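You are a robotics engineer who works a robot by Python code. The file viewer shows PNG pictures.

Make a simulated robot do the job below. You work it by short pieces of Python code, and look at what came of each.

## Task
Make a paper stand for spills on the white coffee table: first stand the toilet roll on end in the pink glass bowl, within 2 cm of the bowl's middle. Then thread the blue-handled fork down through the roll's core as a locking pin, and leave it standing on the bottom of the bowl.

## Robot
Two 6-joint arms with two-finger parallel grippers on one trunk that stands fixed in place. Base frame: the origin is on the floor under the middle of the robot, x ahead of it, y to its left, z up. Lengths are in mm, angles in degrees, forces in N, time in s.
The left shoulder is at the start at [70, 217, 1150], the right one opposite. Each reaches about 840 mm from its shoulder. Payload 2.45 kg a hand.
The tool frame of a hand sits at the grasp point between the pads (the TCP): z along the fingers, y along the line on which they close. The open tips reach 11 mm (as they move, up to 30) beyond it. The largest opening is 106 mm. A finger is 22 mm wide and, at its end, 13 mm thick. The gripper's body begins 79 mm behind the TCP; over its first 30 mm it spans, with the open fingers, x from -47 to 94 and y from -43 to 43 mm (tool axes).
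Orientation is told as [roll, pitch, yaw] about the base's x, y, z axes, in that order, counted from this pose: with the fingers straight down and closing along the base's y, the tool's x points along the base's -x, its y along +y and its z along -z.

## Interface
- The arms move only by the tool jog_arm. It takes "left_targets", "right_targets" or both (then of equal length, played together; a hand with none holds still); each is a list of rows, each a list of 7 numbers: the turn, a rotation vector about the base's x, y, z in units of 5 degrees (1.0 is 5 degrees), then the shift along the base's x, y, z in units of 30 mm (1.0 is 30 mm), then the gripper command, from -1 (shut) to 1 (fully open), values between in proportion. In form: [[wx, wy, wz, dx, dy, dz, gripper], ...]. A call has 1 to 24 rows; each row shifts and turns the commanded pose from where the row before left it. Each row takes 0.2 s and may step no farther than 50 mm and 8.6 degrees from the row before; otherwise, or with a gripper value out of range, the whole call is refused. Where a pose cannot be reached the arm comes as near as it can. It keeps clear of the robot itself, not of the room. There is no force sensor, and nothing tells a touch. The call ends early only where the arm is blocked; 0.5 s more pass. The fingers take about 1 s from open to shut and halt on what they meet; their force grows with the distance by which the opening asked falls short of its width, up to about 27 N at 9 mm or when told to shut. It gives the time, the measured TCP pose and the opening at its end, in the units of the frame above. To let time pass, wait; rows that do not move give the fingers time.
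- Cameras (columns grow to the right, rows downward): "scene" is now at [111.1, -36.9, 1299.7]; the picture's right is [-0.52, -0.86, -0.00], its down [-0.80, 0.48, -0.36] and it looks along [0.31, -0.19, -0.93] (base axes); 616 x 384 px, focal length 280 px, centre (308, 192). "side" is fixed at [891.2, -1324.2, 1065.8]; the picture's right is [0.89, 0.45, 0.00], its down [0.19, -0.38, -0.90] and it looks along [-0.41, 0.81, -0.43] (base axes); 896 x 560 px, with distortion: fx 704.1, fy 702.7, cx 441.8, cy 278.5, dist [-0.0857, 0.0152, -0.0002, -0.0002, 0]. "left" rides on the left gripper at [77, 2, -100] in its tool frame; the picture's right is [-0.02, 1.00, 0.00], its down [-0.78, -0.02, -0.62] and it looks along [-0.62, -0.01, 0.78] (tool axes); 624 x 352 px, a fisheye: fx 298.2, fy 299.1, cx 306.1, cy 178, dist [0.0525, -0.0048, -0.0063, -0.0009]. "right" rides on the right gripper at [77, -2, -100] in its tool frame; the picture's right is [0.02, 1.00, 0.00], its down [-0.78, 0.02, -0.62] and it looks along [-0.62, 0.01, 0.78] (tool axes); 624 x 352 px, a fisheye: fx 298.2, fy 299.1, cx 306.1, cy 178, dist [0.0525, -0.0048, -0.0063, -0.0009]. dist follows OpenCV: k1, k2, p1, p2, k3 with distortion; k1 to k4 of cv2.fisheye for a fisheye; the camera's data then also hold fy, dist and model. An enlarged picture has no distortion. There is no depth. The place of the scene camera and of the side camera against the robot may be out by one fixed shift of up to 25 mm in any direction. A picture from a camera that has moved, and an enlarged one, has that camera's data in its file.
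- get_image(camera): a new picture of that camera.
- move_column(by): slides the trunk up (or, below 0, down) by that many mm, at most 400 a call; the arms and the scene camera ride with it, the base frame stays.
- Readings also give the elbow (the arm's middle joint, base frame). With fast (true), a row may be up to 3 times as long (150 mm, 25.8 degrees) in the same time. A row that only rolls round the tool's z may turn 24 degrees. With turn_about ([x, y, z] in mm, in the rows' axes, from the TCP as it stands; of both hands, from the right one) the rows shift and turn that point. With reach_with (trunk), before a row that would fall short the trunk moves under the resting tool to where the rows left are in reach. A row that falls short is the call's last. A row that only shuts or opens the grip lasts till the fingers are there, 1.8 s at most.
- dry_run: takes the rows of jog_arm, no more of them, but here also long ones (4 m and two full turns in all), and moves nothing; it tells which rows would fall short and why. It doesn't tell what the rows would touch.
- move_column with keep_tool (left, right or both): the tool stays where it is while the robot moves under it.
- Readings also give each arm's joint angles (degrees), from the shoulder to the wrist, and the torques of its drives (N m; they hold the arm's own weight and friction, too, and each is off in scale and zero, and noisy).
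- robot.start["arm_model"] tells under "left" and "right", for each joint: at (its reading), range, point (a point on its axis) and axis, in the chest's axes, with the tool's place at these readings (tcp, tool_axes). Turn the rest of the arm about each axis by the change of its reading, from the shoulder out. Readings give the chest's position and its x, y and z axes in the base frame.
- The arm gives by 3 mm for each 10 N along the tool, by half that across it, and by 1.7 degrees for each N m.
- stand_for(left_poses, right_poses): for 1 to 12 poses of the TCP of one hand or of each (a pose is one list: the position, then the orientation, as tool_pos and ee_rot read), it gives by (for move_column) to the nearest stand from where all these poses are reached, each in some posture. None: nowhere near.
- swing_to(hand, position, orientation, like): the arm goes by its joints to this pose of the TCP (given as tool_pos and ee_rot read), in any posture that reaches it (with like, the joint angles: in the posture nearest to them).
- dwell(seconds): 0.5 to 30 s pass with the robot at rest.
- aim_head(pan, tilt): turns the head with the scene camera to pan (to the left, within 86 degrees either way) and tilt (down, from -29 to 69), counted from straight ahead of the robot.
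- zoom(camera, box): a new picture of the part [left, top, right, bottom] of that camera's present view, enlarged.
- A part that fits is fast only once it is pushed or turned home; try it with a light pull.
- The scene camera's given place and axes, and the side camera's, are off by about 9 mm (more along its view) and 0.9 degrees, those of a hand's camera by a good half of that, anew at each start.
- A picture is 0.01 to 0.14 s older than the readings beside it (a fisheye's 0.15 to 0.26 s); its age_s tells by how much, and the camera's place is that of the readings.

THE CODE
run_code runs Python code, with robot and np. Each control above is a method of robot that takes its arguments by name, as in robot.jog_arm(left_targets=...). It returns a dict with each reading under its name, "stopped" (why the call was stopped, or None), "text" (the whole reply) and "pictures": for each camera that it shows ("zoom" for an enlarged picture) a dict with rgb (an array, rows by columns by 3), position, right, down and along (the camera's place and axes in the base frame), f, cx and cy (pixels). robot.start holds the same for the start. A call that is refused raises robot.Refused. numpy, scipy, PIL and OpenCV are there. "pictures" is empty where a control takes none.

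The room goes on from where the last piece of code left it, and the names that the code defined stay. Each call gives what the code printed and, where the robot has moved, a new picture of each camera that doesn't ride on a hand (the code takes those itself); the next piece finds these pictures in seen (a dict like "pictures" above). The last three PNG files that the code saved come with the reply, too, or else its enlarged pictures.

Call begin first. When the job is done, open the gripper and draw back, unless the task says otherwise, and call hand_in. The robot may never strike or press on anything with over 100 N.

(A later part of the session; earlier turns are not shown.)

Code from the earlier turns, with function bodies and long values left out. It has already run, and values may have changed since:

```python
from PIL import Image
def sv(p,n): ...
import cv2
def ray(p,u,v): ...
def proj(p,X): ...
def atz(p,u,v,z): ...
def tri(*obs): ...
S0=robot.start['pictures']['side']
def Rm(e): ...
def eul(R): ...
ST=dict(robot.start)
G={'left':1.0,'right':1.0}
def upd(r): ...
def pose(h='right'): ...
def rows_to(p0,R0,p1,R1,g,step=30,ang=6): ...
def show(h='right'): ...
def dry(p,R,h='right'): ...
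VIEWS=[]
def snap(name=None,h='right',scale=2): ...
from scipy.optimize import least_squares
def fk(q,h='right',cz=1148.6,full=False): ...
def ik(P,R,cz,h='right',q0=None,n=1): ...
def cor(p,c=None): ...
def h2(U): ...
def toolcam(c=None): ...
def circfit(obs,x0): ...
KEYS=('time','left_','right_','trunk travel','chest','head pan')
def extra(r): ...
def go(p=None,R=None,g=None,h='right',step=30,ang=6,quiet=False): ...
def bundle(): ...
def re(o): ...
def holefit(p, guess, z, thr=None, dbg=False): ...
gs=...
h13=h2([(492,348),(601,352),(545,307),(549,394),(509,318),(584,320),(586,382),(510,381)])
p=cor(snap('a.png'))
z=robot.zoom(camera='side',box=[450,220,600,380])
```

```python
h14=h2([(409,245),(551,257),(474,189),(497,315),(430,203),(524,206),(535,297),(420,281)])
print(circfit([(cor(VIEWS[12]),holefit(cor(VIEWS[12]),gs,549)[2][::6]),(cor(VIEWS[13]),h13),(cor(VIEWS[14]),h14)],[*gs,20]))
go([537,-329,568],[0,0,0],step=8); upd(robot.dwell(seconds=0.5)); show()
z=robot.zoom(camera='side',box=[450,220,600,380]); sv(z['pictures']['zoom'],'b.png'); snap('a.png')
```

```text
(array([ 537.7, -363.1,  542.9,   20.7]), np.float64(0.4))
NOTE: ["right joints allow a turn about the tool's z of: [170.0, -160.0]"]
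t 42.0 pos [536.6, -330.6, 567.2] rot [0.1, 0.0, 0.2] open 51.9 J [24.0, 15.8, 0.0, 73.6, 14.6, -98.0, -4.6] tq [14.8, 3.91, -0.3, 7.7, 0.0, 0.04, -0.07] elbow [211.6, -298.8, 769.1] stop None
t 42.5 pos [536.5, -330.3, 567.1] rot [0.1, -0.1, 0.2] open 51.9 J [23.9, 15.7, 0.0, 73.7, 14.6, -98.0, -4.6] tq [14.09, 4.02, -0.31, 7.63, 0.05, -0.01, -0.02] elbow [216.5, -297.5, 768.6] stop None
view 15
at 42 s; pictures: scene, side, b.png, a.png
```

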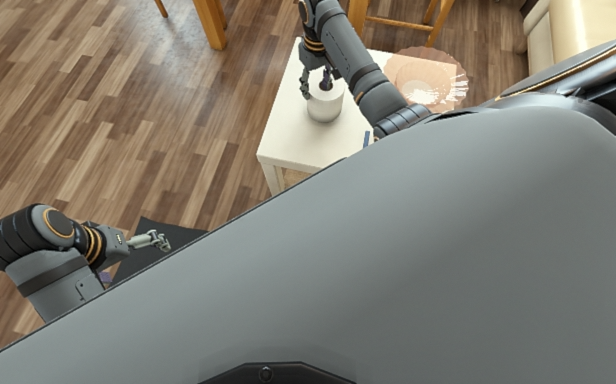

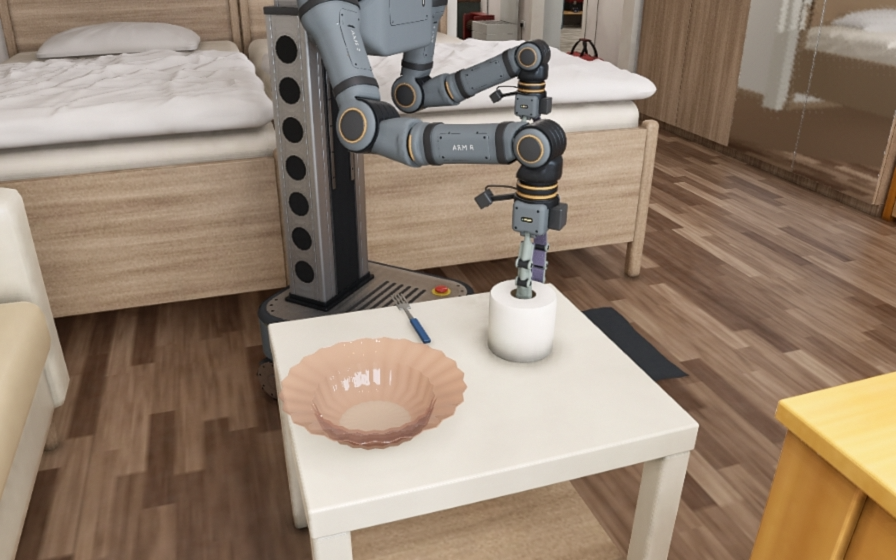

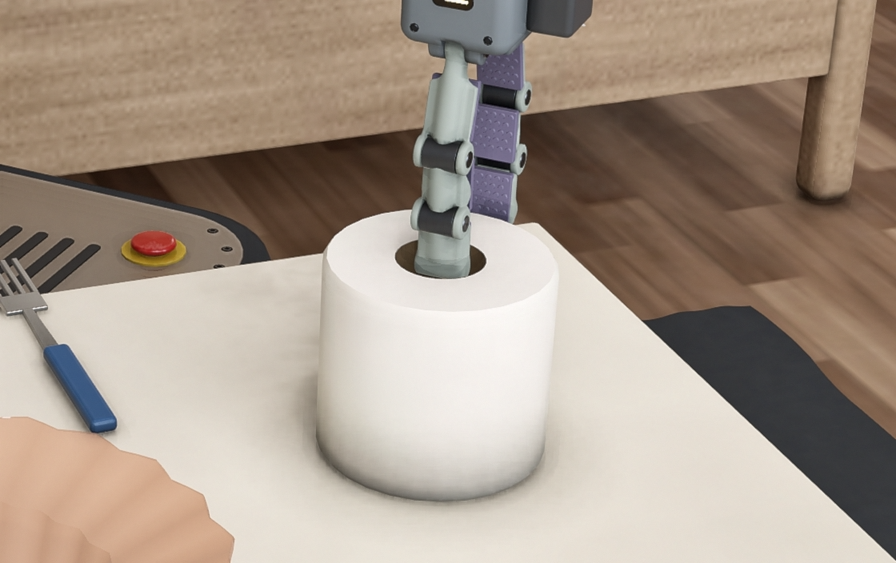

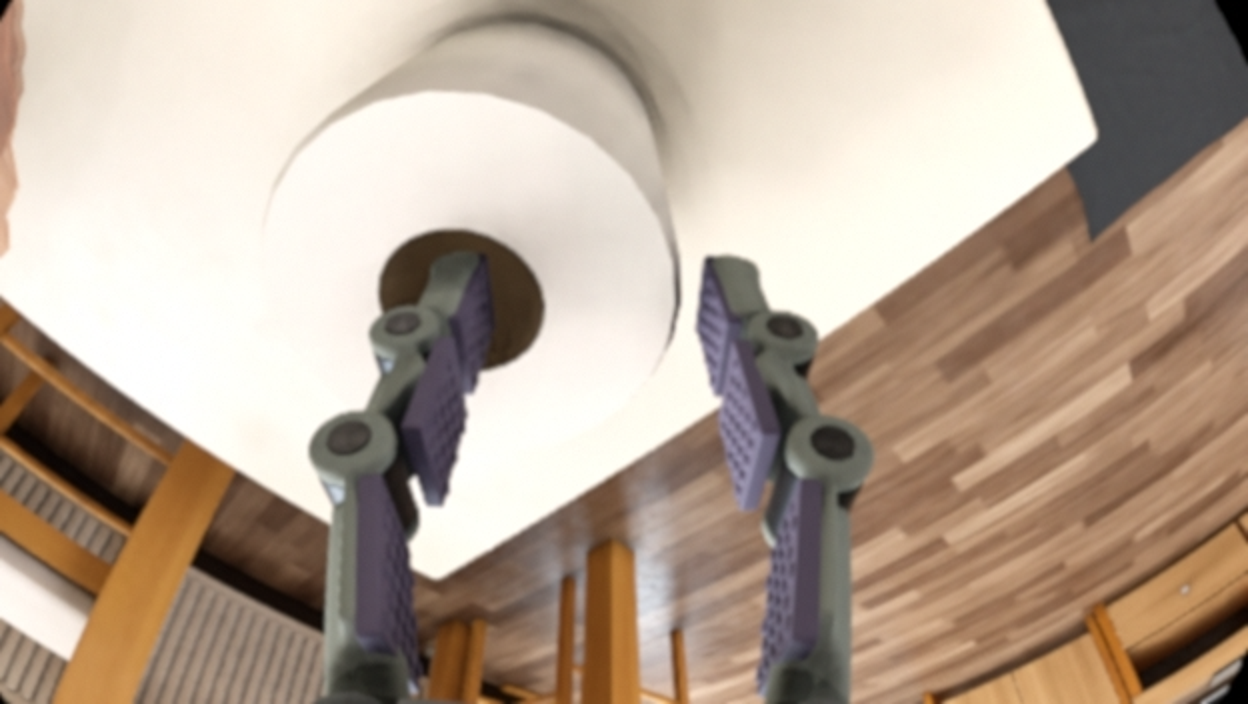

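```python
go([537,-328,545],[0,0,0],step=6)
def grip(g,h='right',n=1,wait=2):
    g0=G[h]; G[h]=g
    rows=[[0,0,0,0,0,0,float(g0+(g-g0)*(k+1)/n)] for k in range(n)]+[[0,0,0,0,0,0,float(g)]]*wait
    r=upd(robot.jog_arm(**{h+'_targets':rows})); extra(r); show(h)
grip(-0.35,n=3,wait=0)
grip(-0.7,n=3)
z=robot.zoom(camera='side',box=[450,220,600,380]); sv(z['pictures']['zoom'],'b.png'); snap('a.png')
```

```text
NOTE: ["right joints allow a turn about the tool's z of: [170.0, -160.0]"]
t 43.7 pos [537.2, -327.1, 546.1] rot [0.1, 0.1, -0.3] open 51.9 J [24.1, 14.7, 0.0, 69.8, 13.6, -94.4, -4.7] tq [14.01, 3.75, -0.2, 7.75, 0.02, -0.1, 0.02] elbow [214.4, -292.9, 767.5] stop None
NOTE: ["right joints allow a turn about the tool's z of: [170.0, -160.0]"]
t 44.8 pos [537.0, -327.0, 545.8] rot [-0.1, -0.2, -0.3] open 35.9 J [23.8, 14.7, 0.0, 70.2, 13.3, -94.2, -4.6] tq [14.05, 3.62, -0.27, 7.96, 0.13, -0.03, -0.01] elbow [211.1, -291.6, 768.7] stop None
NOTE: ["right joints allow a turn about the tool's z of: [170.0, -160.0]"]
t 46.6 pos [536.7, -326.9, 546.0] rot [-0.1, -0.2, -0.3] open 31.1 J [23.8, 14.7, 0.0, 70.3, 13.4, -94.3, -4.6] tq [14.04, 4.89, -0.26, 7.68, 0.01, -0.02, -0.03] elbow [211.1, -291.6, 768.7] stop None
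view 16
at 47 s; pictures: scene, side, b.png, a.png
```

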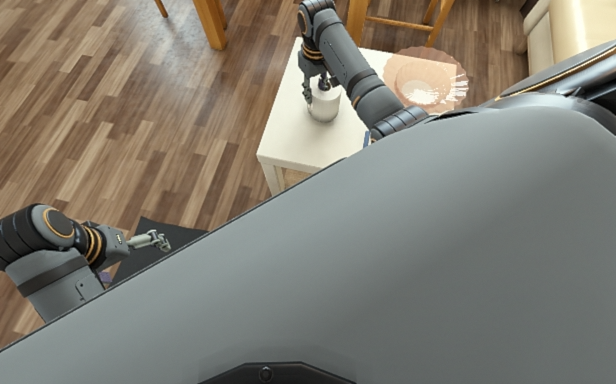

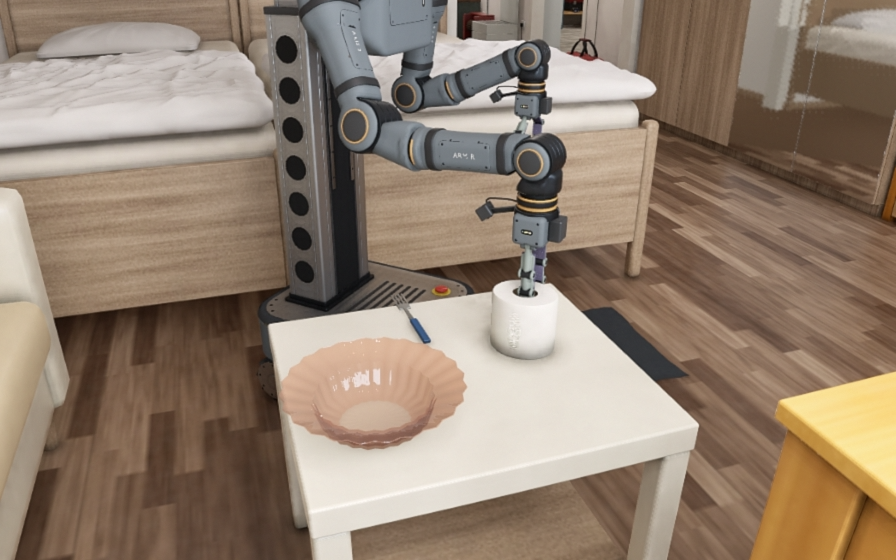

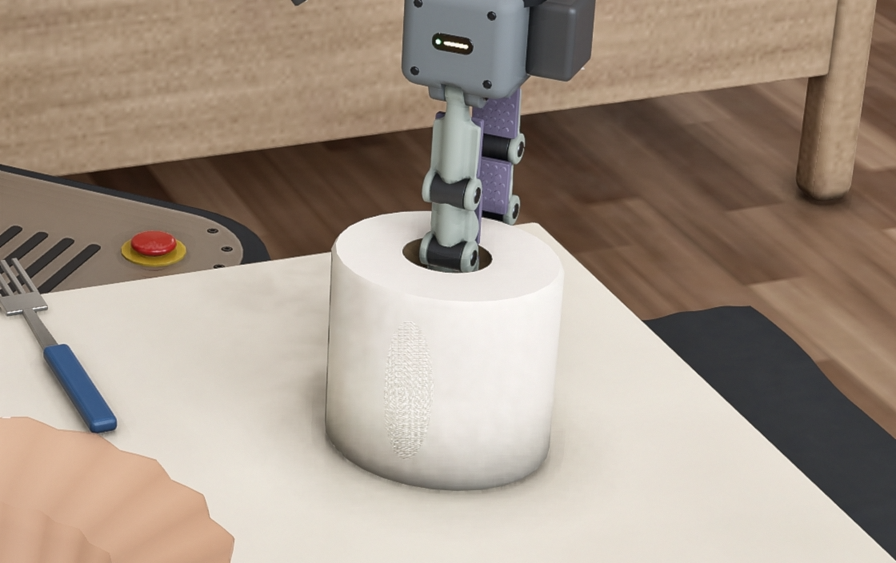

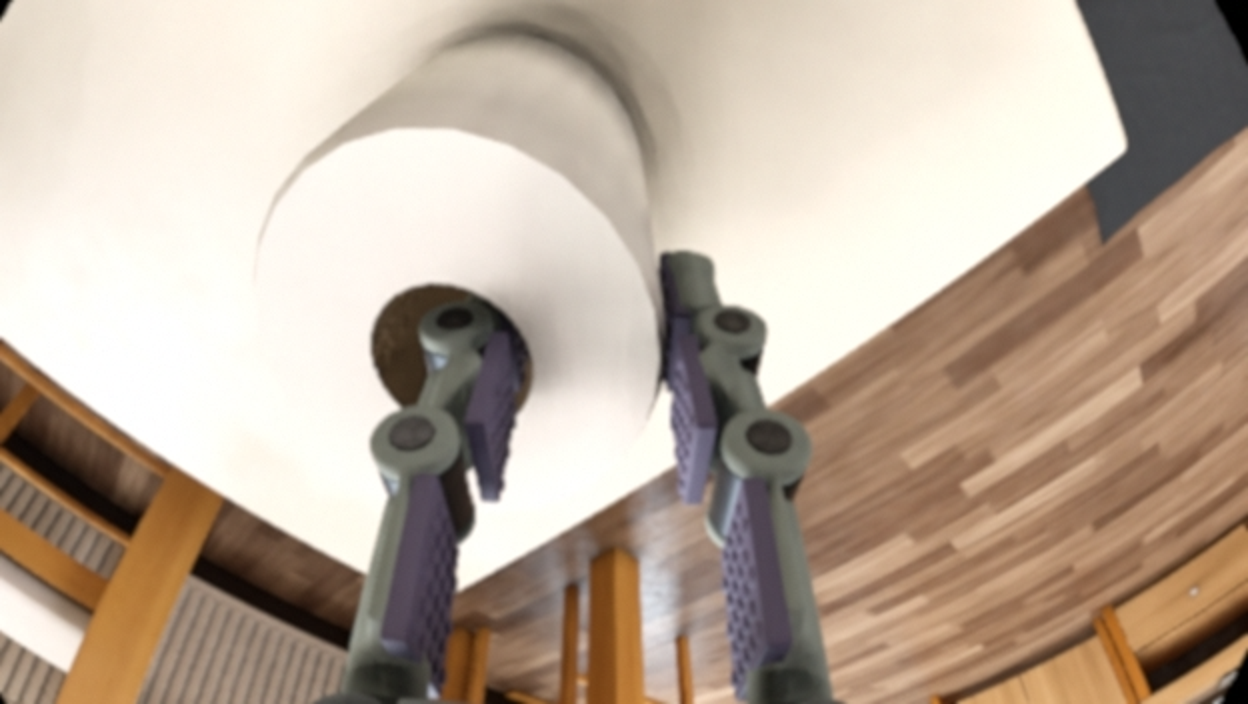

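```python
go([537,-327,590],[0,0,0],step=8); upd(robot.dwell(seconds=0.6)); show()
z=robot.zoom(camera='side',box=[450,220,600,380]); sv(z['pictures']['zoom'],'b.png'); snap('a.png')
```

```text
NOTE: ["right joints allow a turn about the tool's z of: [170.0, -160.0]"]
t 48.2 pos [537.8, -328.1, 588.7] rot [0.1, 0.0, 0.2] open 30.9 J [24.4, 16.1, 0.0, 76.9, 15.0, -101.4, -3.9] tq [15.52, 4.66, -0.18, 7.59, 0.0, -0.11, -0.07] elbow [215.9, -298.9, 771.2] stop None
t 48.8 pos [537.8, -328.1, 588.5] rot [0.1, 0.0, 0.2] open 30.9 J [24.4, 16.0, 0.0, 76.8, 14.9, -101.4, -3.9] tq [14.91, 4.01, -0.3, 7.78, -0.01, -0.01, -0.04] elbow [215.9, -298.9, 771.2] stop None
view 17
at 49 s; pictures: scene, side, b.png, a.png
```

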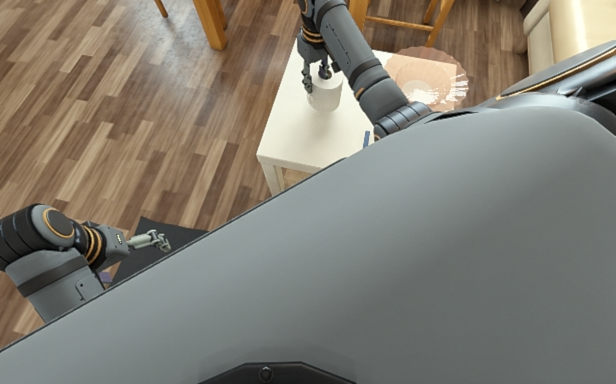

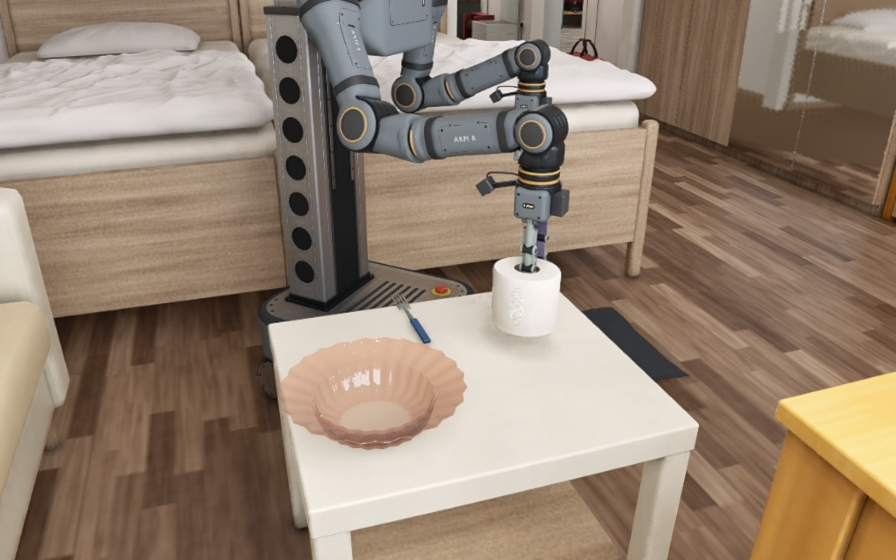

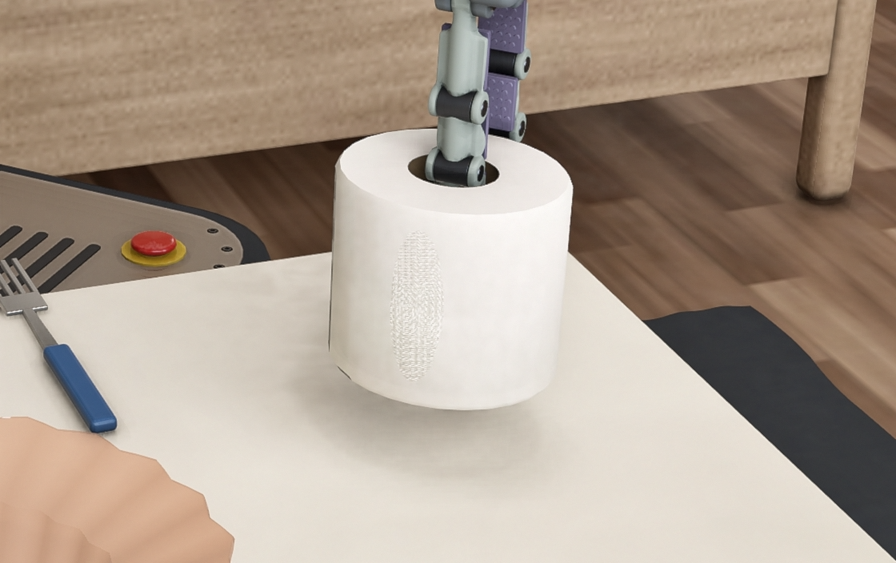

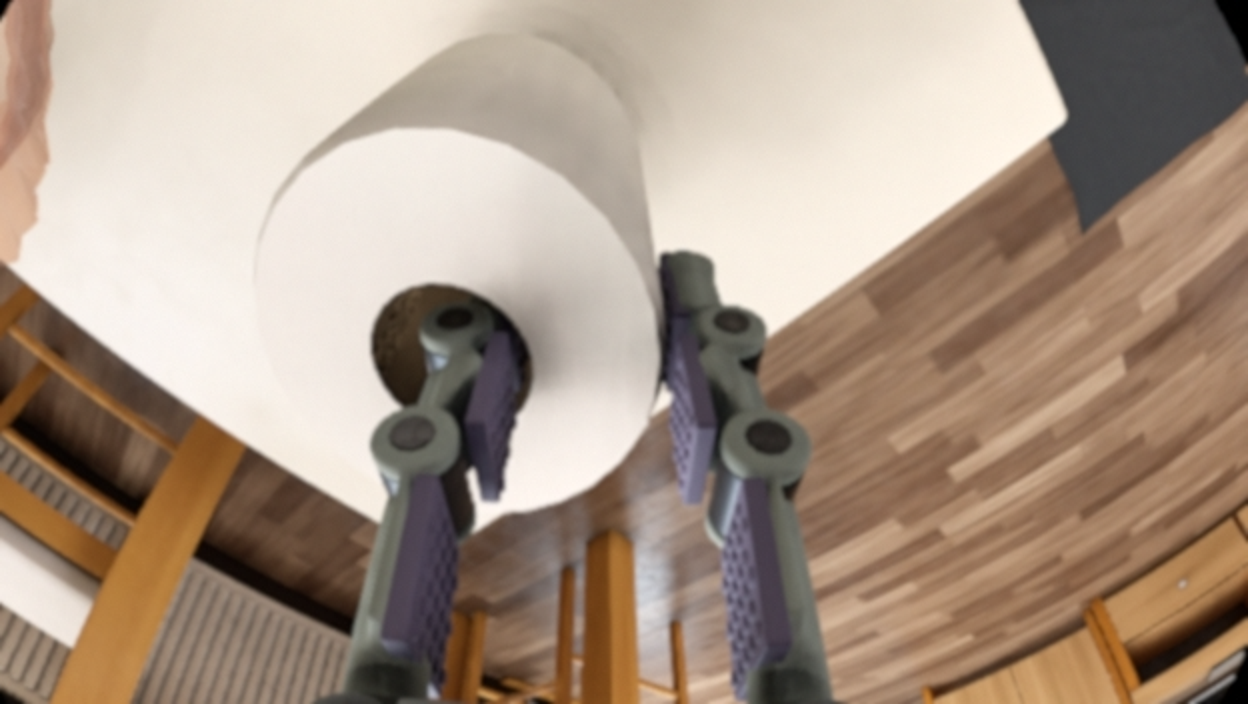

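```python
go([537,-328,655],[0,0,0],step=15,quiet=True)
go([470,-520,655],[0,0,0],step=20,quiet=True)
go([430.5,-611.5,645],[0,0,0],step=15,quiet=True)
go([430.5,-611.5,600],[0,0,0],step=10); upd(robot.dwell(seconds=0.6)); show()
z=robot.zoom(camera='side',box=[260,270,500,470]); sv(z['pictures']['zoom'],'b.png'); p=cor(snap())
def overlay(p,name,circles=(),pts=(),scale=2):
    im=cv2.resize(p['rgb'],None,fx=scale,fy=scale,interpolation=cv2.INTER_CUBIC).copy()
    for (x,y,zz,r) in circles:
        a=np.linspace(0,2*np.pi,60); P=np.stack([x+r*np.cos(a),y+r*np.sin(a),0*a+zz],1)
        for u,v in (proj(p,P)+.5)*scale-.5: cv2.circle(im,(int(round(u)),int(round(v))),1,(0,160,0),-1)
    for X in pts:
        u,v=(proj(p,X)[0]+.5)*scale-.5; cv2.circle(im,(int(round(u)),int(round(v))),3,(255,0,0),-1)
    Image.fromarray(im).save(name)
tp=pose()[0]
overlay(p,'a.png',[(430.5,-646.4,452.3,50.5),(430.9,-646.6,513.4,125.9),(tp[0],tp[1]-35,tp[2]-3,52.5),(tp[0],tp[1]-35,tp[2]-100,52.5)])
```

```text
NOTE: ["right joints allow a turn about the tool's z of: [170.0, -170.0]"]
NOTE: ["right joints allow a turn about the tool's z of: [180.0, -160.0]"]
NOTE: ["right joints allow a turn about the tool's z of: [190.0, -150.0]"]
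NOTE: ["right joints allow a turn about the tool's z of: [190.0, -140.0]"]
t 56.3 pos [430.2, -611.7, 599.8] rot [0.4, -0.2, -0.1] open 30.9 J [15.8, 53.8, 0.0, 58.9, 51.4, -86.3, -24.5] tq [10.91, 14.53, -0.16, 5.14, -0.09, 0.05, -0.04] elbow [145.7, -455.0, 858.2] stop None
t 56.9 pos [430.3, -612.0, 599.9] rot [0.3, -0.1, 0.3] open 30.9 J [16.0, 53.7, 0.0, 58.6, 51.3, -86.5, -25.2] tq [10.39, 14.74, -0.25, 5.35, 0.0, -0.01, -0.01] elbow [144.2, -459.1, 860.2] stop None
view 18
at 57 s; pictures: scene, side, b.png, a.png
```

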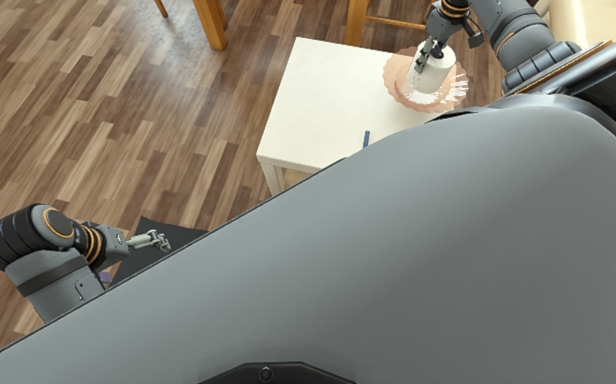

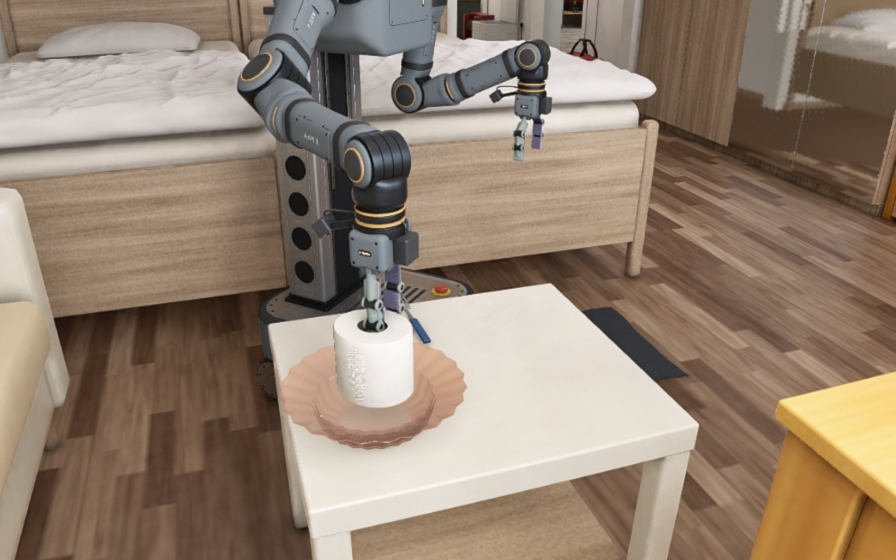

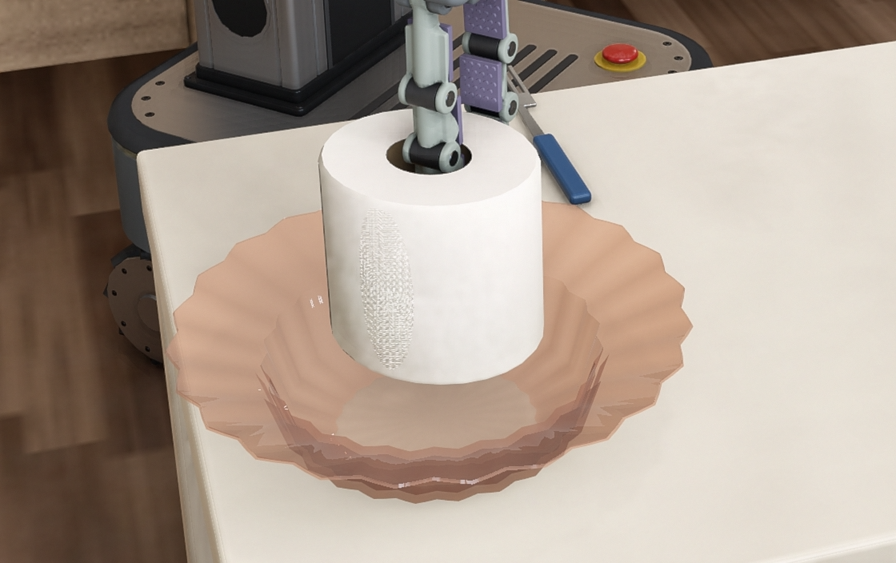

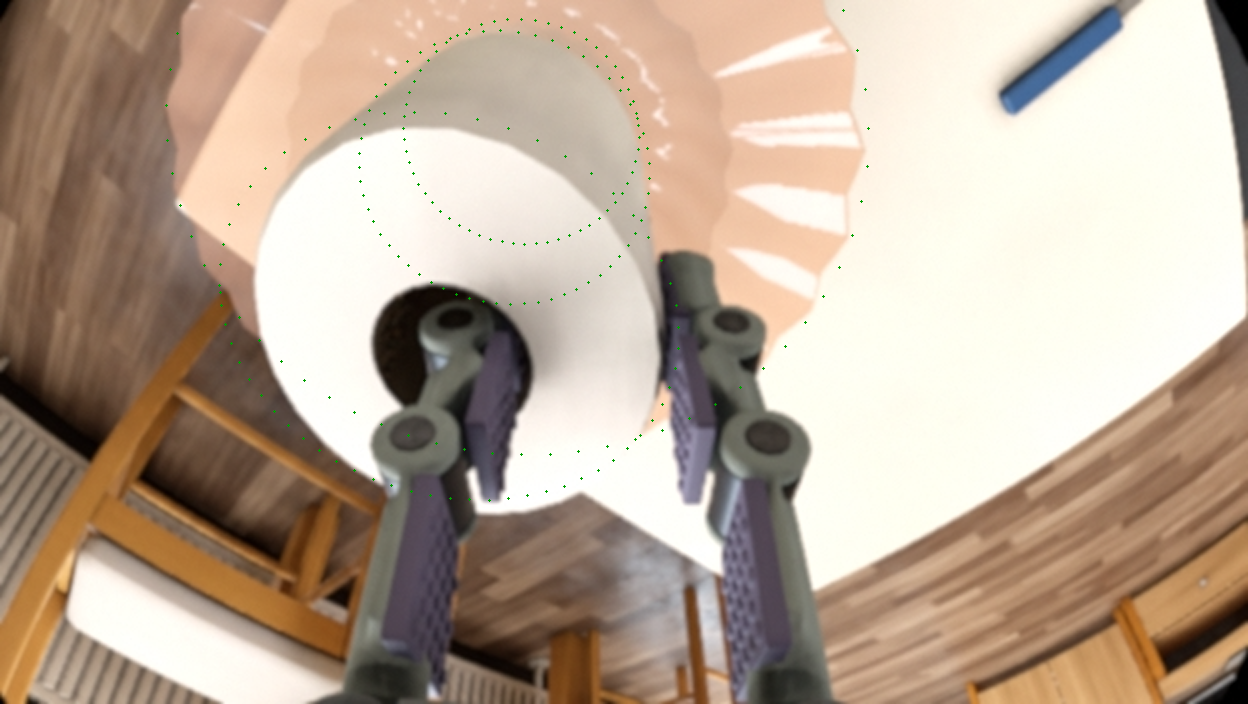

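```python
def extra(r): 
    t=[l for l in r['text'].split('\n') if not l.startswith(KEYS) and 'joints allow a turn' not in l]
    if t: print('NOTE:',t)
def rel(d,w=(0,0,0),h='right',n=1,wait=0):
    rows=[[*[float(x)/5/n for x in w],*[float(x)/30/n for x in d],float(G[h])]]*n+[[0,0,0,0,0,0,float(G[h])]]*wait
    r=upd(robot.jog_arm(**{h+'_targets':rows})); extra(r); return r
def tq(n=6):
    return np.mean([robot.get_image(camera='scene').get('right_joint torques',ST['right_joint torques']) for _ in range(n)],0).round(2)
go([430.5,-613.5,562],[0,0,0],step=8)
ims=[]
for k in range(4):
    if k: rel([0,0,-3],wait=1)
    show()
    z=robot.zoom(camera='side',box=[310,320,440,460]); ims.append(z['pictures']['zoom']['rgb'])
print(ims[0].shape)
Image.fromarray(np.hstack(ims)).save('b.png'); snap('a.png')
```

```text
t 58.4 pos [430.5, -612.8, 561.7] rot [0.2, 0.2, -0.1] open 30.9 J [19.3, 49.1, 0.0, 50.9, 46.1, -82.4, -28.6] tq [10.56, 14.9, -0.19, 5.7, 0.08, -0.04, -0.04] elbow [164.0, -442.0, 846.5] stop None
t 58.4 pos [430.5, -612.8, 561.7] rot [0.2, 0.2, -0.1] open 30.9 J [19.3, 49.1, 0.0, 50.9, 46.1, -82.4, -28.6] tq [10.56, 14.9, -0.19, 5.7, 0.08, -0.04, -0.04] elbow [164.0, -442.0, 846.5] stop None
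t 58.9 pos [430.5, -614.4, 559.5] rot [0.2, 0.2, 0.0] open 30.9 J [19.6, 48.8, 0.0, 50.2, 45.8, -82.1, -29.0] tq [10.96, 14.01, -0.22, 5.74, -0.08, 0.06, 0.02] elbow [164.2, -441.8, 843.0] stop None
t 59.4 pos [430.1, -613.8, 555.0] rot [0.2, 0.3, 0.0] open 30.9 J [19.9, 48.5, 0.0, 49.4, 45.4, -81.7, -29.4] tq [10.54, 14.03, -0.28, 5.85, -0.08, 0.06, 0.01] elbow [164.0, -440.3, 843.0] stop None
t 60.1 pos [429.5, -612.3, 553.5] rot [-0.1, 0.0, -0.2] open 30.9 J [19.6, 48.3, 0.0, 49.5, 45.4, -81.1, -29.3] tq [10.88, 14.58, -0.16, 5.72, 0.03, 0.05, 0.01] elbow [164.1, -438.5, 842.9] stop None
(563, 896, 3)
view 19
at 60 s; pictures: scene, side, a.png
```

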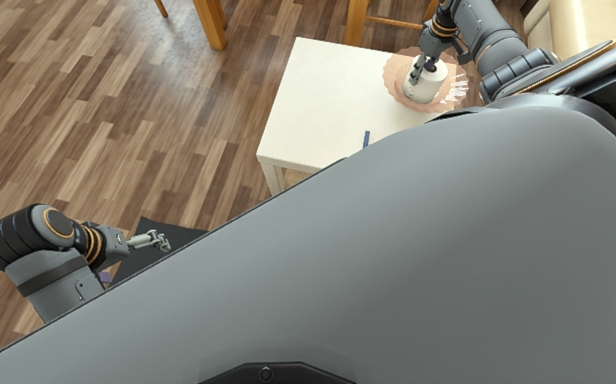

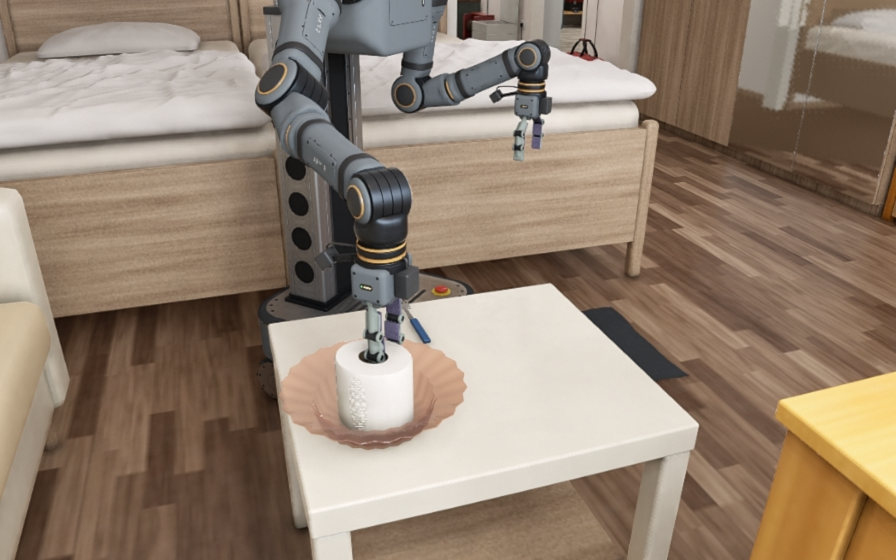

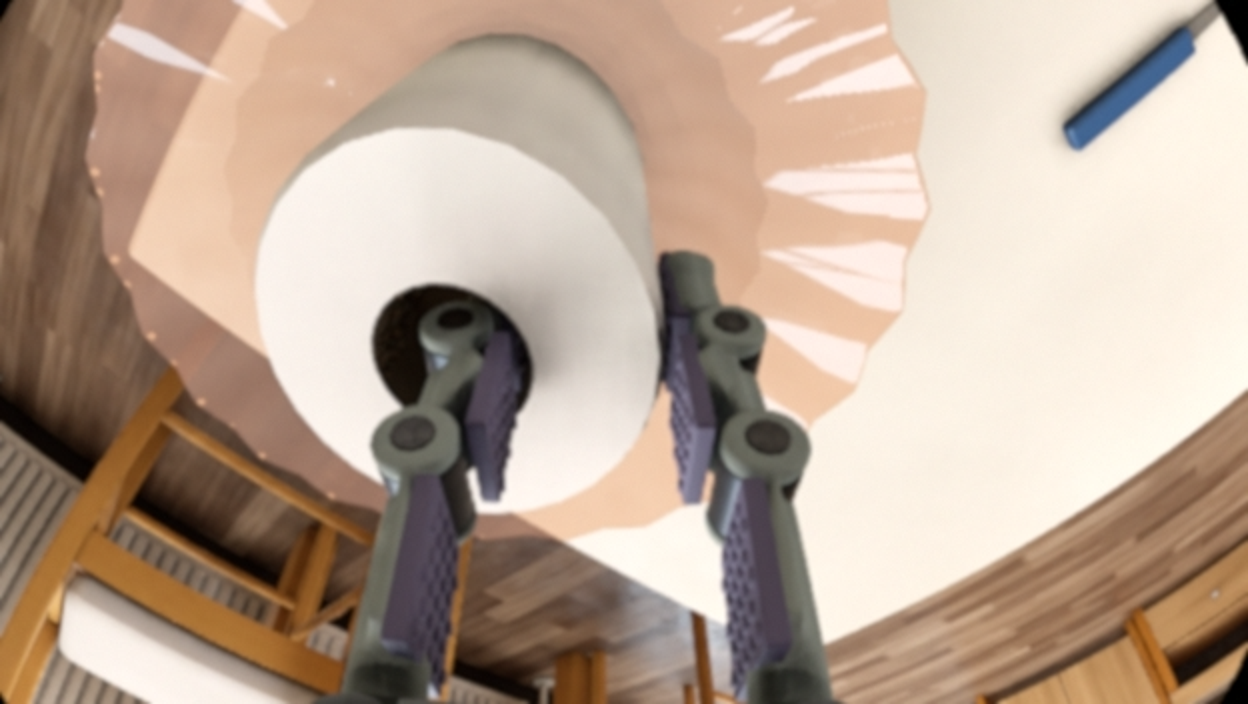

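```python
def shift(a,b,box):
    x0,y0,x1,y1=box
    A=cv2.cvtColor(a,cv2.COLOR_RGB2GRAY).astype(np.float32)[y0:y1,x0:x1]; B=cv2.cvtColor(b,cv2.COLOR_RGB2GRAY).astype(np.float32)[y0:y1,x0:x1]
    W=np.eye(2,3,dtype=np.float32)
    try: _,W=cv2.findTransformECC(A,B,W,cv2.MOTION_TRANSLATION,(3,100,1e-5),None,3)
    except Exception as e: return None
    return W[:,2].round(2)
ref=VIEWS[19]['rgb']; zr=ims[-1]
for k in range(2):
    rel([0,0,-2],wait=2); show()
    p=snap(); z=robot.zoom(camera='side',box=[310,320,440,460])['pictures']['zoom']['rgb']
    print('in hand',shift(ref,p['rgb'],(180,135,225,165)),shift(ref,p['rgb'],(170,55,260,80)))
    print('side: roll',shift(zr,z,(280,100,400,200)),'finger',shift(zr,z,(420,0,540,90)),'bowl',shift(zr,z,(330,450,600,540)))
Image.fromarray(z).save('b.png')
```

```text
t 60.8 pos [430.9, -613.1, 550.4] rot [-0.1, -0.1, -0.3] open 30.9 J [19.7, 48.1, 0.0, 49.0, 45.3, -80.8, -29.5] tq [10.46, 14.23, -0.29, 5.9, 0.01, -0.05, 0.01] elbow [165.9, -437.6, 842.3] stop None
view 20
in hand [-0.02  0.01] [0.09 0.01]
side: roll [-0.39  5.24] finger [-0.63  5.15] bowl [0.   0.03]
t 61.5 pos [431.0, -613.9, 550.2] rot [-0.2, -0.1, -0.3] open 30.9 J [19.8, 48.0, 0.0, 48.7, 45.0, -80.5, -29.6] tq [10.96, 13.88, -0.18, 4.92, -0.11, -0.16, -0.08] elbow [166.0, -435.8, 840.9] stop None
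view 21
in hand [0.11 0.04] [ 0.39 -0.12]
side: roll [-0.25  8.11] finger [-0.58  8.32] bowl [0.01 0.  ]
at 62 s; pictures: scene, side, b.png
```

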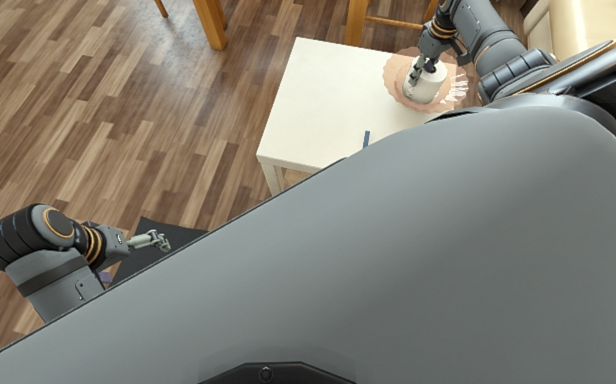

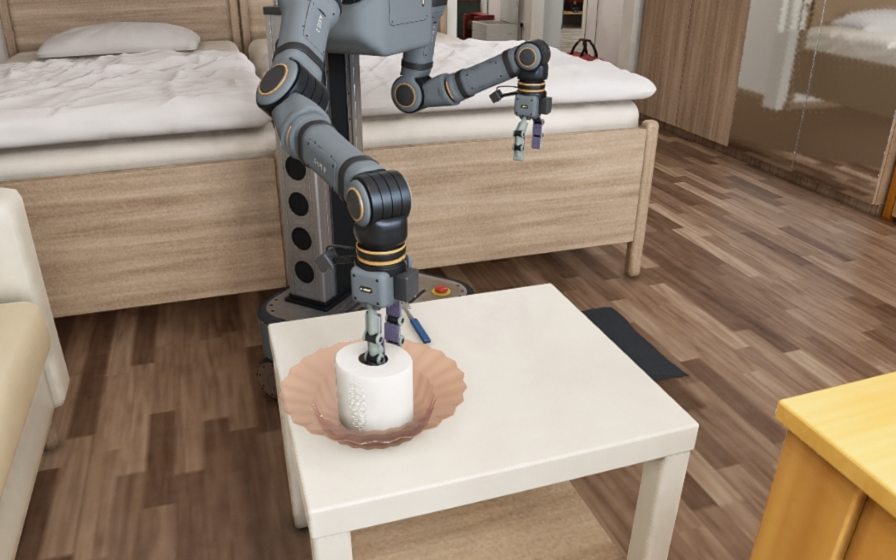

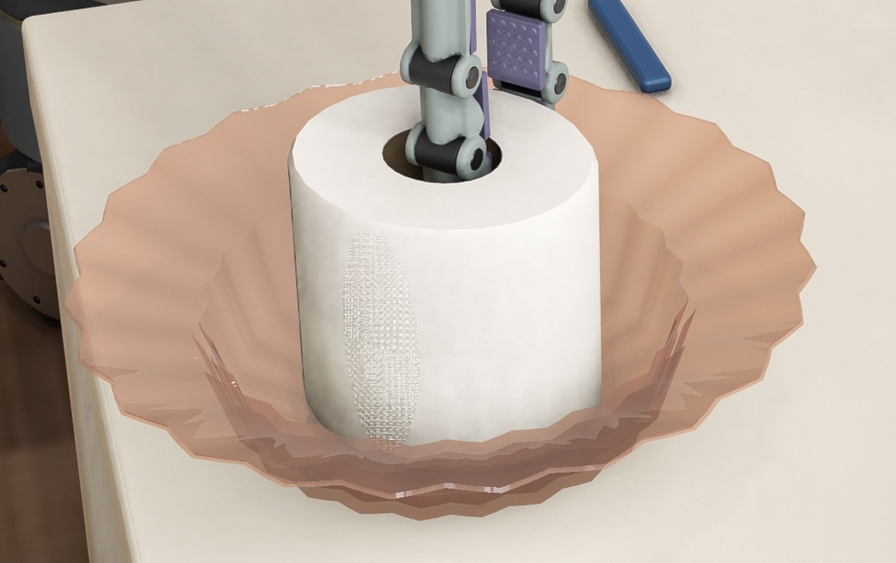

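```python
grip(-0.35,n=3,wait=0); grip(-0.08,n=3,wait=2)
snap('c.png')
rel([0,0,48],n=6); rel([0,0,40],n=2,wait=1); show()
z=robot.zoom(camera='side',box=[310,320,440,460]); sv(z['pictures']['zoom'],'b.png'); snap('a.png')
```

```text
t 62.8 pos [430.5, -613.7, 548.4] rot [-0.1, 0.0, -0.2] open 35.3 J [20.1, 47.8, 0.0, 48.3, 44.8, -80.5, -29.8] tq [10.86, 12.71, -0.27, 5.49, 0.12, 0.01, 0.01] elbow [163.8, -434.7, 840.7] stop None
t 64.4 pos [430.4, -613.8, 548.0] rot [0.0, 0.1, -0.2] open 48.7 J [20.4, 47.7, 0.0, 47.9, 44.7, -80.6, -30.0] tq [10.7, 13.75, -0.28, 5.47, 0.02, -0.03, -0.03] elbow [165.1, -437.4, 841.0] stop None
view 22
t 66.9 pos [429.9, -611.9, 636.8] rot [-0.1, 0.1, -0.2] open 48.7 J [15.1, 57.6, 0.0, 63.4, 54.6, -90.0, -22.1] tq [10.41, 14.94, -0.22, 4.18, 0.1, -0.12, -0.09] elbow [140.3, -465.8, 871.9] stop None
view 23
at 67 s; pictures: scene, side, c.png, b.png, a.png
```

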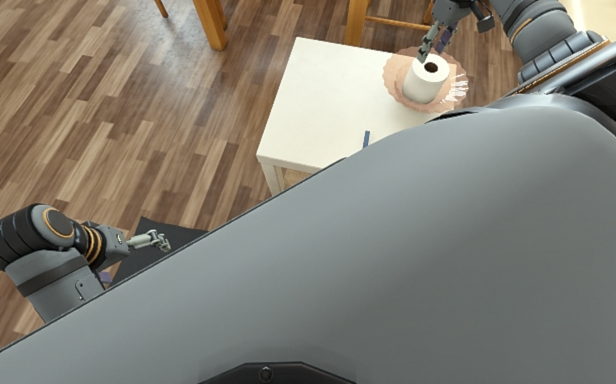

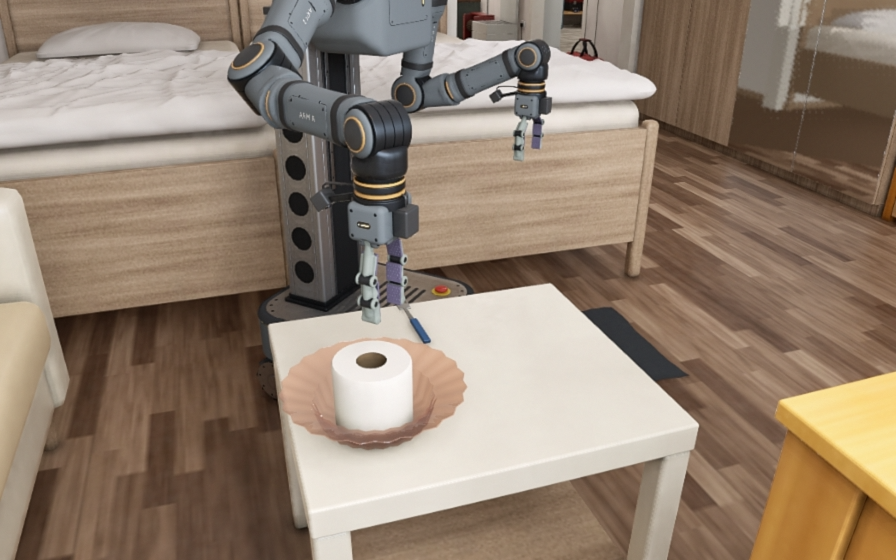

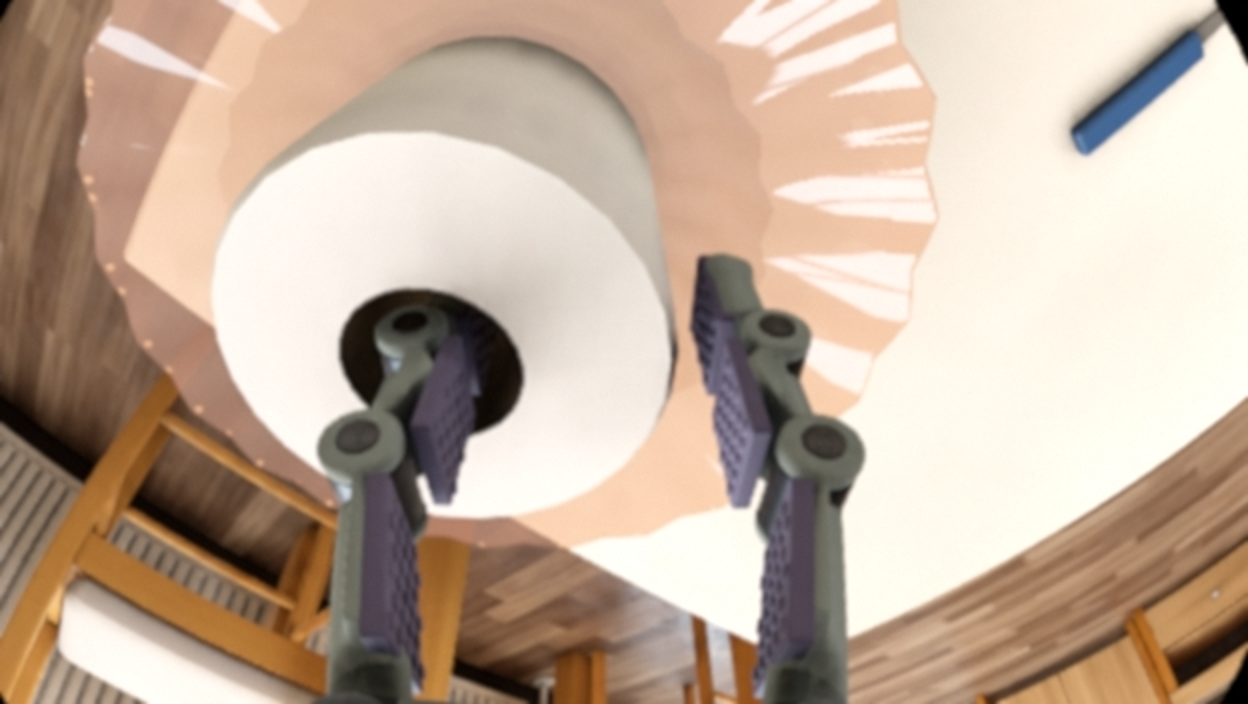

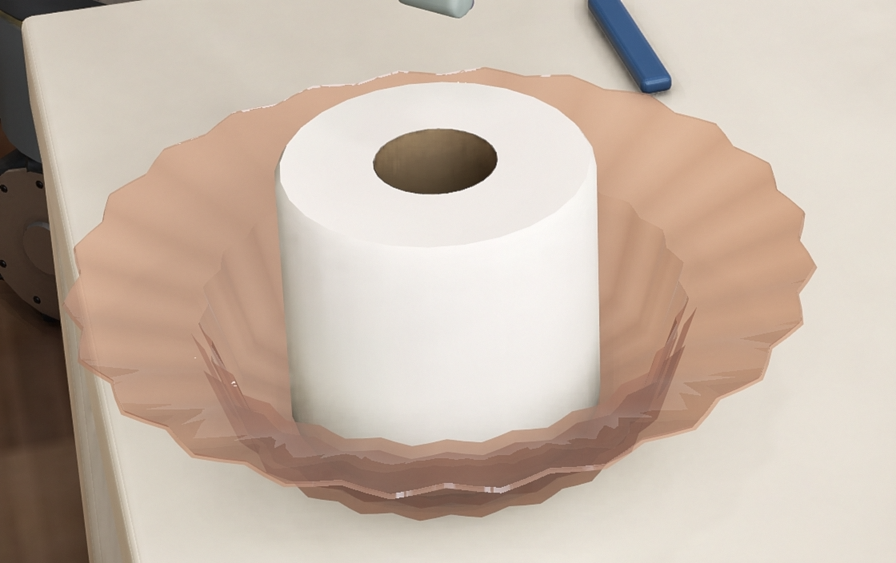

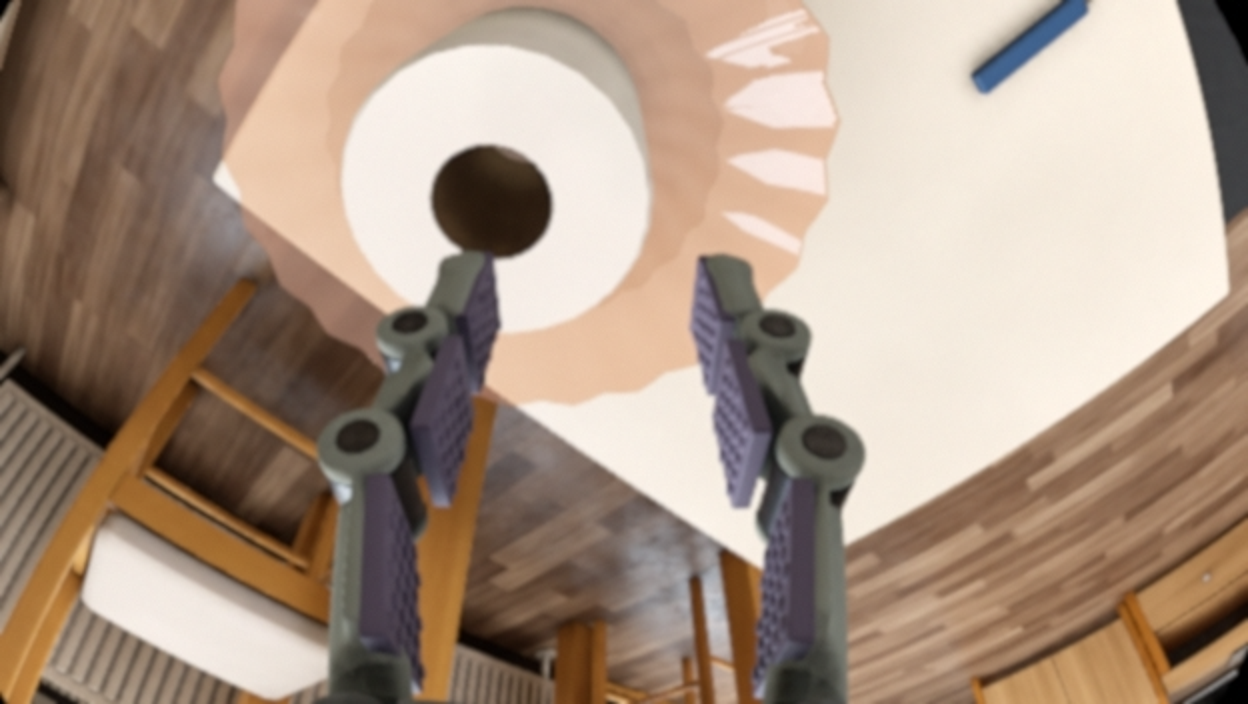

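```python
grip(1.0,wait=0)
go([440,-590,640],[0,0,-70]); upd(robot.dwell(seconds=0.5)); p=cor(snap())
H1=holefit(p,[430,-648,547],547); print(H1[:2])
overlay(p,'a.png',[(430.9,-646.6,513.4,125.9),(*H1[0][:2],547,20.7),(*H1[0][:2],547,53)])
h23=h2([(432,198),(553,205),(487,145),(500,258),(450,158),(535,163),(538,242),(445,235)])
print(circfit([(p,H1[2][::6]),(cor(VIEWS[23]),h23)],[430,-648,547,20]))
for cz in (1019,960,1060):
    print(cz); q=ST['right_joint angles']
    for P,e in [([385,-417,600],[0,0,-43]),([385,-417,560],[0,30,-43]),([385,-417,475],[0,30,-43]),([385,-417,620],[0,20,-43]),([385,-417,700],[0,-20,-43]),([385,-417,740],[0,-60,-43]),([420,-530,740],[0,-60,-50]),([417,-630,740],[0,-60,-52]),([417,-630,610],[0,-60,-52])]:
        q,er=ik(P,e,cz,q0=q); pts=fk(q,'right',cz,True)[2]; print('  ',P,e,q,er,pts[3].round(),pts[5].round())
```

```text
t 67.8 pos [430.4, -611.6, 636.8] rot [0.0, -0.2, 0.0] open 105.8 J [14.7, 57.8, 0.0, 63.7, 54.9, -89.7, -21.8] tq [9.66, 15.46, -0.25, 4.84, 0.12, 0.05, -0.04] elbow [138.7, -471.0, 874.5] stop None
t 70.7 pos [440.7, -591.5, 641.8] rot [0.0, 0.0, -70.2] open 105.8 J [14.9, 56.4, 0.0, 67.4, 53.5, -91.7, 51.6] tq [10.81, 13.98, -0.22, 4.4, -0.01, -0.11, -0.01] elbow [138.7, -463.8, 866.7] stop None
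view 24
(array([ 431.1, -652. ,   20.3]), np.float64(0.16))
(array([ 431.1, -648.3,  552.7,   20. ]), np.float64(0.7))
1019
   [385, -417, 600] [0, 0, -43] [-11.6  55.8   0.  105.1  54.3 -87.2  55.5] 0.0 [  66. -463.  850.] [ 385. -417.  817.]
   [385, -417, 560] [0, 30, -43] [  14.5   37.1    0.    66.3   51.  -111.5   31.2] 0.0 [ 159. -396.  798.] [ 465. -491.  748.]
   [385, -417, 475] [0, 30, -43] [ 22.2  29.8   0.   43.3  39.4 -99.3  19.7] 0.0 [ 196. -365.  792.] [ 464. -491.  663.]
   [385, -417, 620] [0, 20, -43] [   4.8   47.9    0.    88.1   61.7 -108.3   44.2] 0.0 [ 117. -437.  824.] [ 439. -467.  824.]
   [385, -417, 700] [0, -20, -43] [-23.2  90.    0.  125.9  55.1 -73.1  88.2] 21.7 [  98. -514. 1008.] [ 354. -349.  899.]
   [385, -417, 740] [0, -60, -43] [-44.1  89.9   0.  141.5  -4.7 -89.2 118.6] 8.2 [  92. -514.  999.] [ 253. -280.  844.]
   [420, -530, 740] [0, -60, -50] [-36.8  90.    0.  122.9   4.  -79.3 116.3] 27.9 [  94. -514. 1002.] [ 324. -364.  831.]
   [417, -630, 740] [0, -60, -52] [-36.3  90.    0.  105.9   6.  -67.3 114.8] 50.3 [  95. -514. 1002.] [ 351. -454.  814.]
   [417, -630, 610] [0, -60, -52] [-31.2  62.4   0.   94.9 -13.8 -49.1 103.6] 0.0 [  25. -480.  887.] [ 301. -482.  718.]
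960
   [385, -417, 600] [0, 0, -43] [-15.   73.9   0.  111.2  69.8 -81.7  63.5] 0.0 [  78. -502.  874.] [ 385. -417.  817.]
   [385, -417, 560] [0, 30, -43] [  11.    44.2    0.    77.8   62.  -115.    39.3] 6.4 [ 141. -424.  757.] [ 457. -492.  748.]
   [385, -417, 475] [0, 30, -43] [  15.9   34.8    0.    60.8   47.4 -108.5   27.9] 0.0 [ 166. -386.  734.] [ 464. -491.  663.]
   [385, -417, 620] [0, 20, -43] [   5.6   55.4    0.    94.    71.3 -111.3   50.2] 0.0 [ 117. -462.  796.] [ 439. -467.  824.]
   [385, -417, 700] [0, -20, -43] [-11.6  90.    0.  127.6  63.2 -84.   84.7] 32.8 [ 100. -514.  955.] [ 368. -341.  900.]
   [385, -417, 740] [0, -60, -43] [-32.1  89.9   0.  144.    5.4 -94.8 111.3] 29.5 [  95. -514.  945.] [ 277. -271.  832.]
   [420, -530, 740] [0, -60, -50] [-25.9  90.    0.  126.3  12.4 -87.3 107.6] 47.6 [  97. -514.  948.] [ 347. -347.  827.]
   [417, -630, 740] [0, -60, -52] [-24.8  90.    0.  108.1  15.3 -75.5 102.9] 72.6 [  98. -514.  949.] [ 384. -442.  816.]
   [417, -630, 610] [0, -60, -52] [-46.5  90.    0.  102.2  -2.9 -57.3 126.5] 13.7 [  91. -514.  939.] [ 312. -475.  707.]
1060
   [385, -417, 600] [0, 0, -43] [-10.2  47.3   0.   99.7  46.5 -86.5  50.1] 0.0 [  64. -435.  857.] [ 385. -417.  817.]
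   [385, -417, 560] [0, 30, -43] [  17.    33.5    0.    57.1   45.3 -106.5   25.9] 0.0 [ 172. -381.  832.] [ 464. -491.  748.]
   [385, -417, 475] [0, 30, -43] [ 38.3  26.2   0.   10.9  30.6 -84.6   9. ] 0.5 [ 260. -348.  870.] [ 464. -490.  663.]
   [385, -417, 620] [0, 20, -43] [   5.2   42.9    0.    82.6   55.4 -105.5   39.7] 0.0 [ 120. -419.  846.] [ 439. -467.  824.]
   [385, -417, 700] [0, -20, -43] [-30.7  90.    0.  123.9  49.7 -65.   90.7] 9.5 [  96. -514. 1046.] [ 341. -359.  901.]
   [385, -417, 740] [0, -60, -43] [-41.3  59.2   0.  136.5 -20.1 -78.3  95. ] 0.0 [  -8. -472.  927.] [ 248. -289.  848.]
   [420, -530, 740] [0, -60, -50] [-42.9  90.    0.  120.1  -0.7 -73.4 121.7] 10.3 [  92. -514. 1041.] [ 308. -378.  841.]
   [417, -630, 740] [0, -60, -52] [-42.7  90.    0.  103.8   0.5 -61.5 122. ] 30.3 [  92. -514. 1041.] [ 328. -466.  824.]
   [417, -630, 610] [0, -60, -52] [-24.1  50.5   0.   87.  -21.2 -43.5  97.1] 0.0 [  21. -446.  876.] [ 301. -482.  719.]
at 71 s; pictures: scene, side, a.png
```

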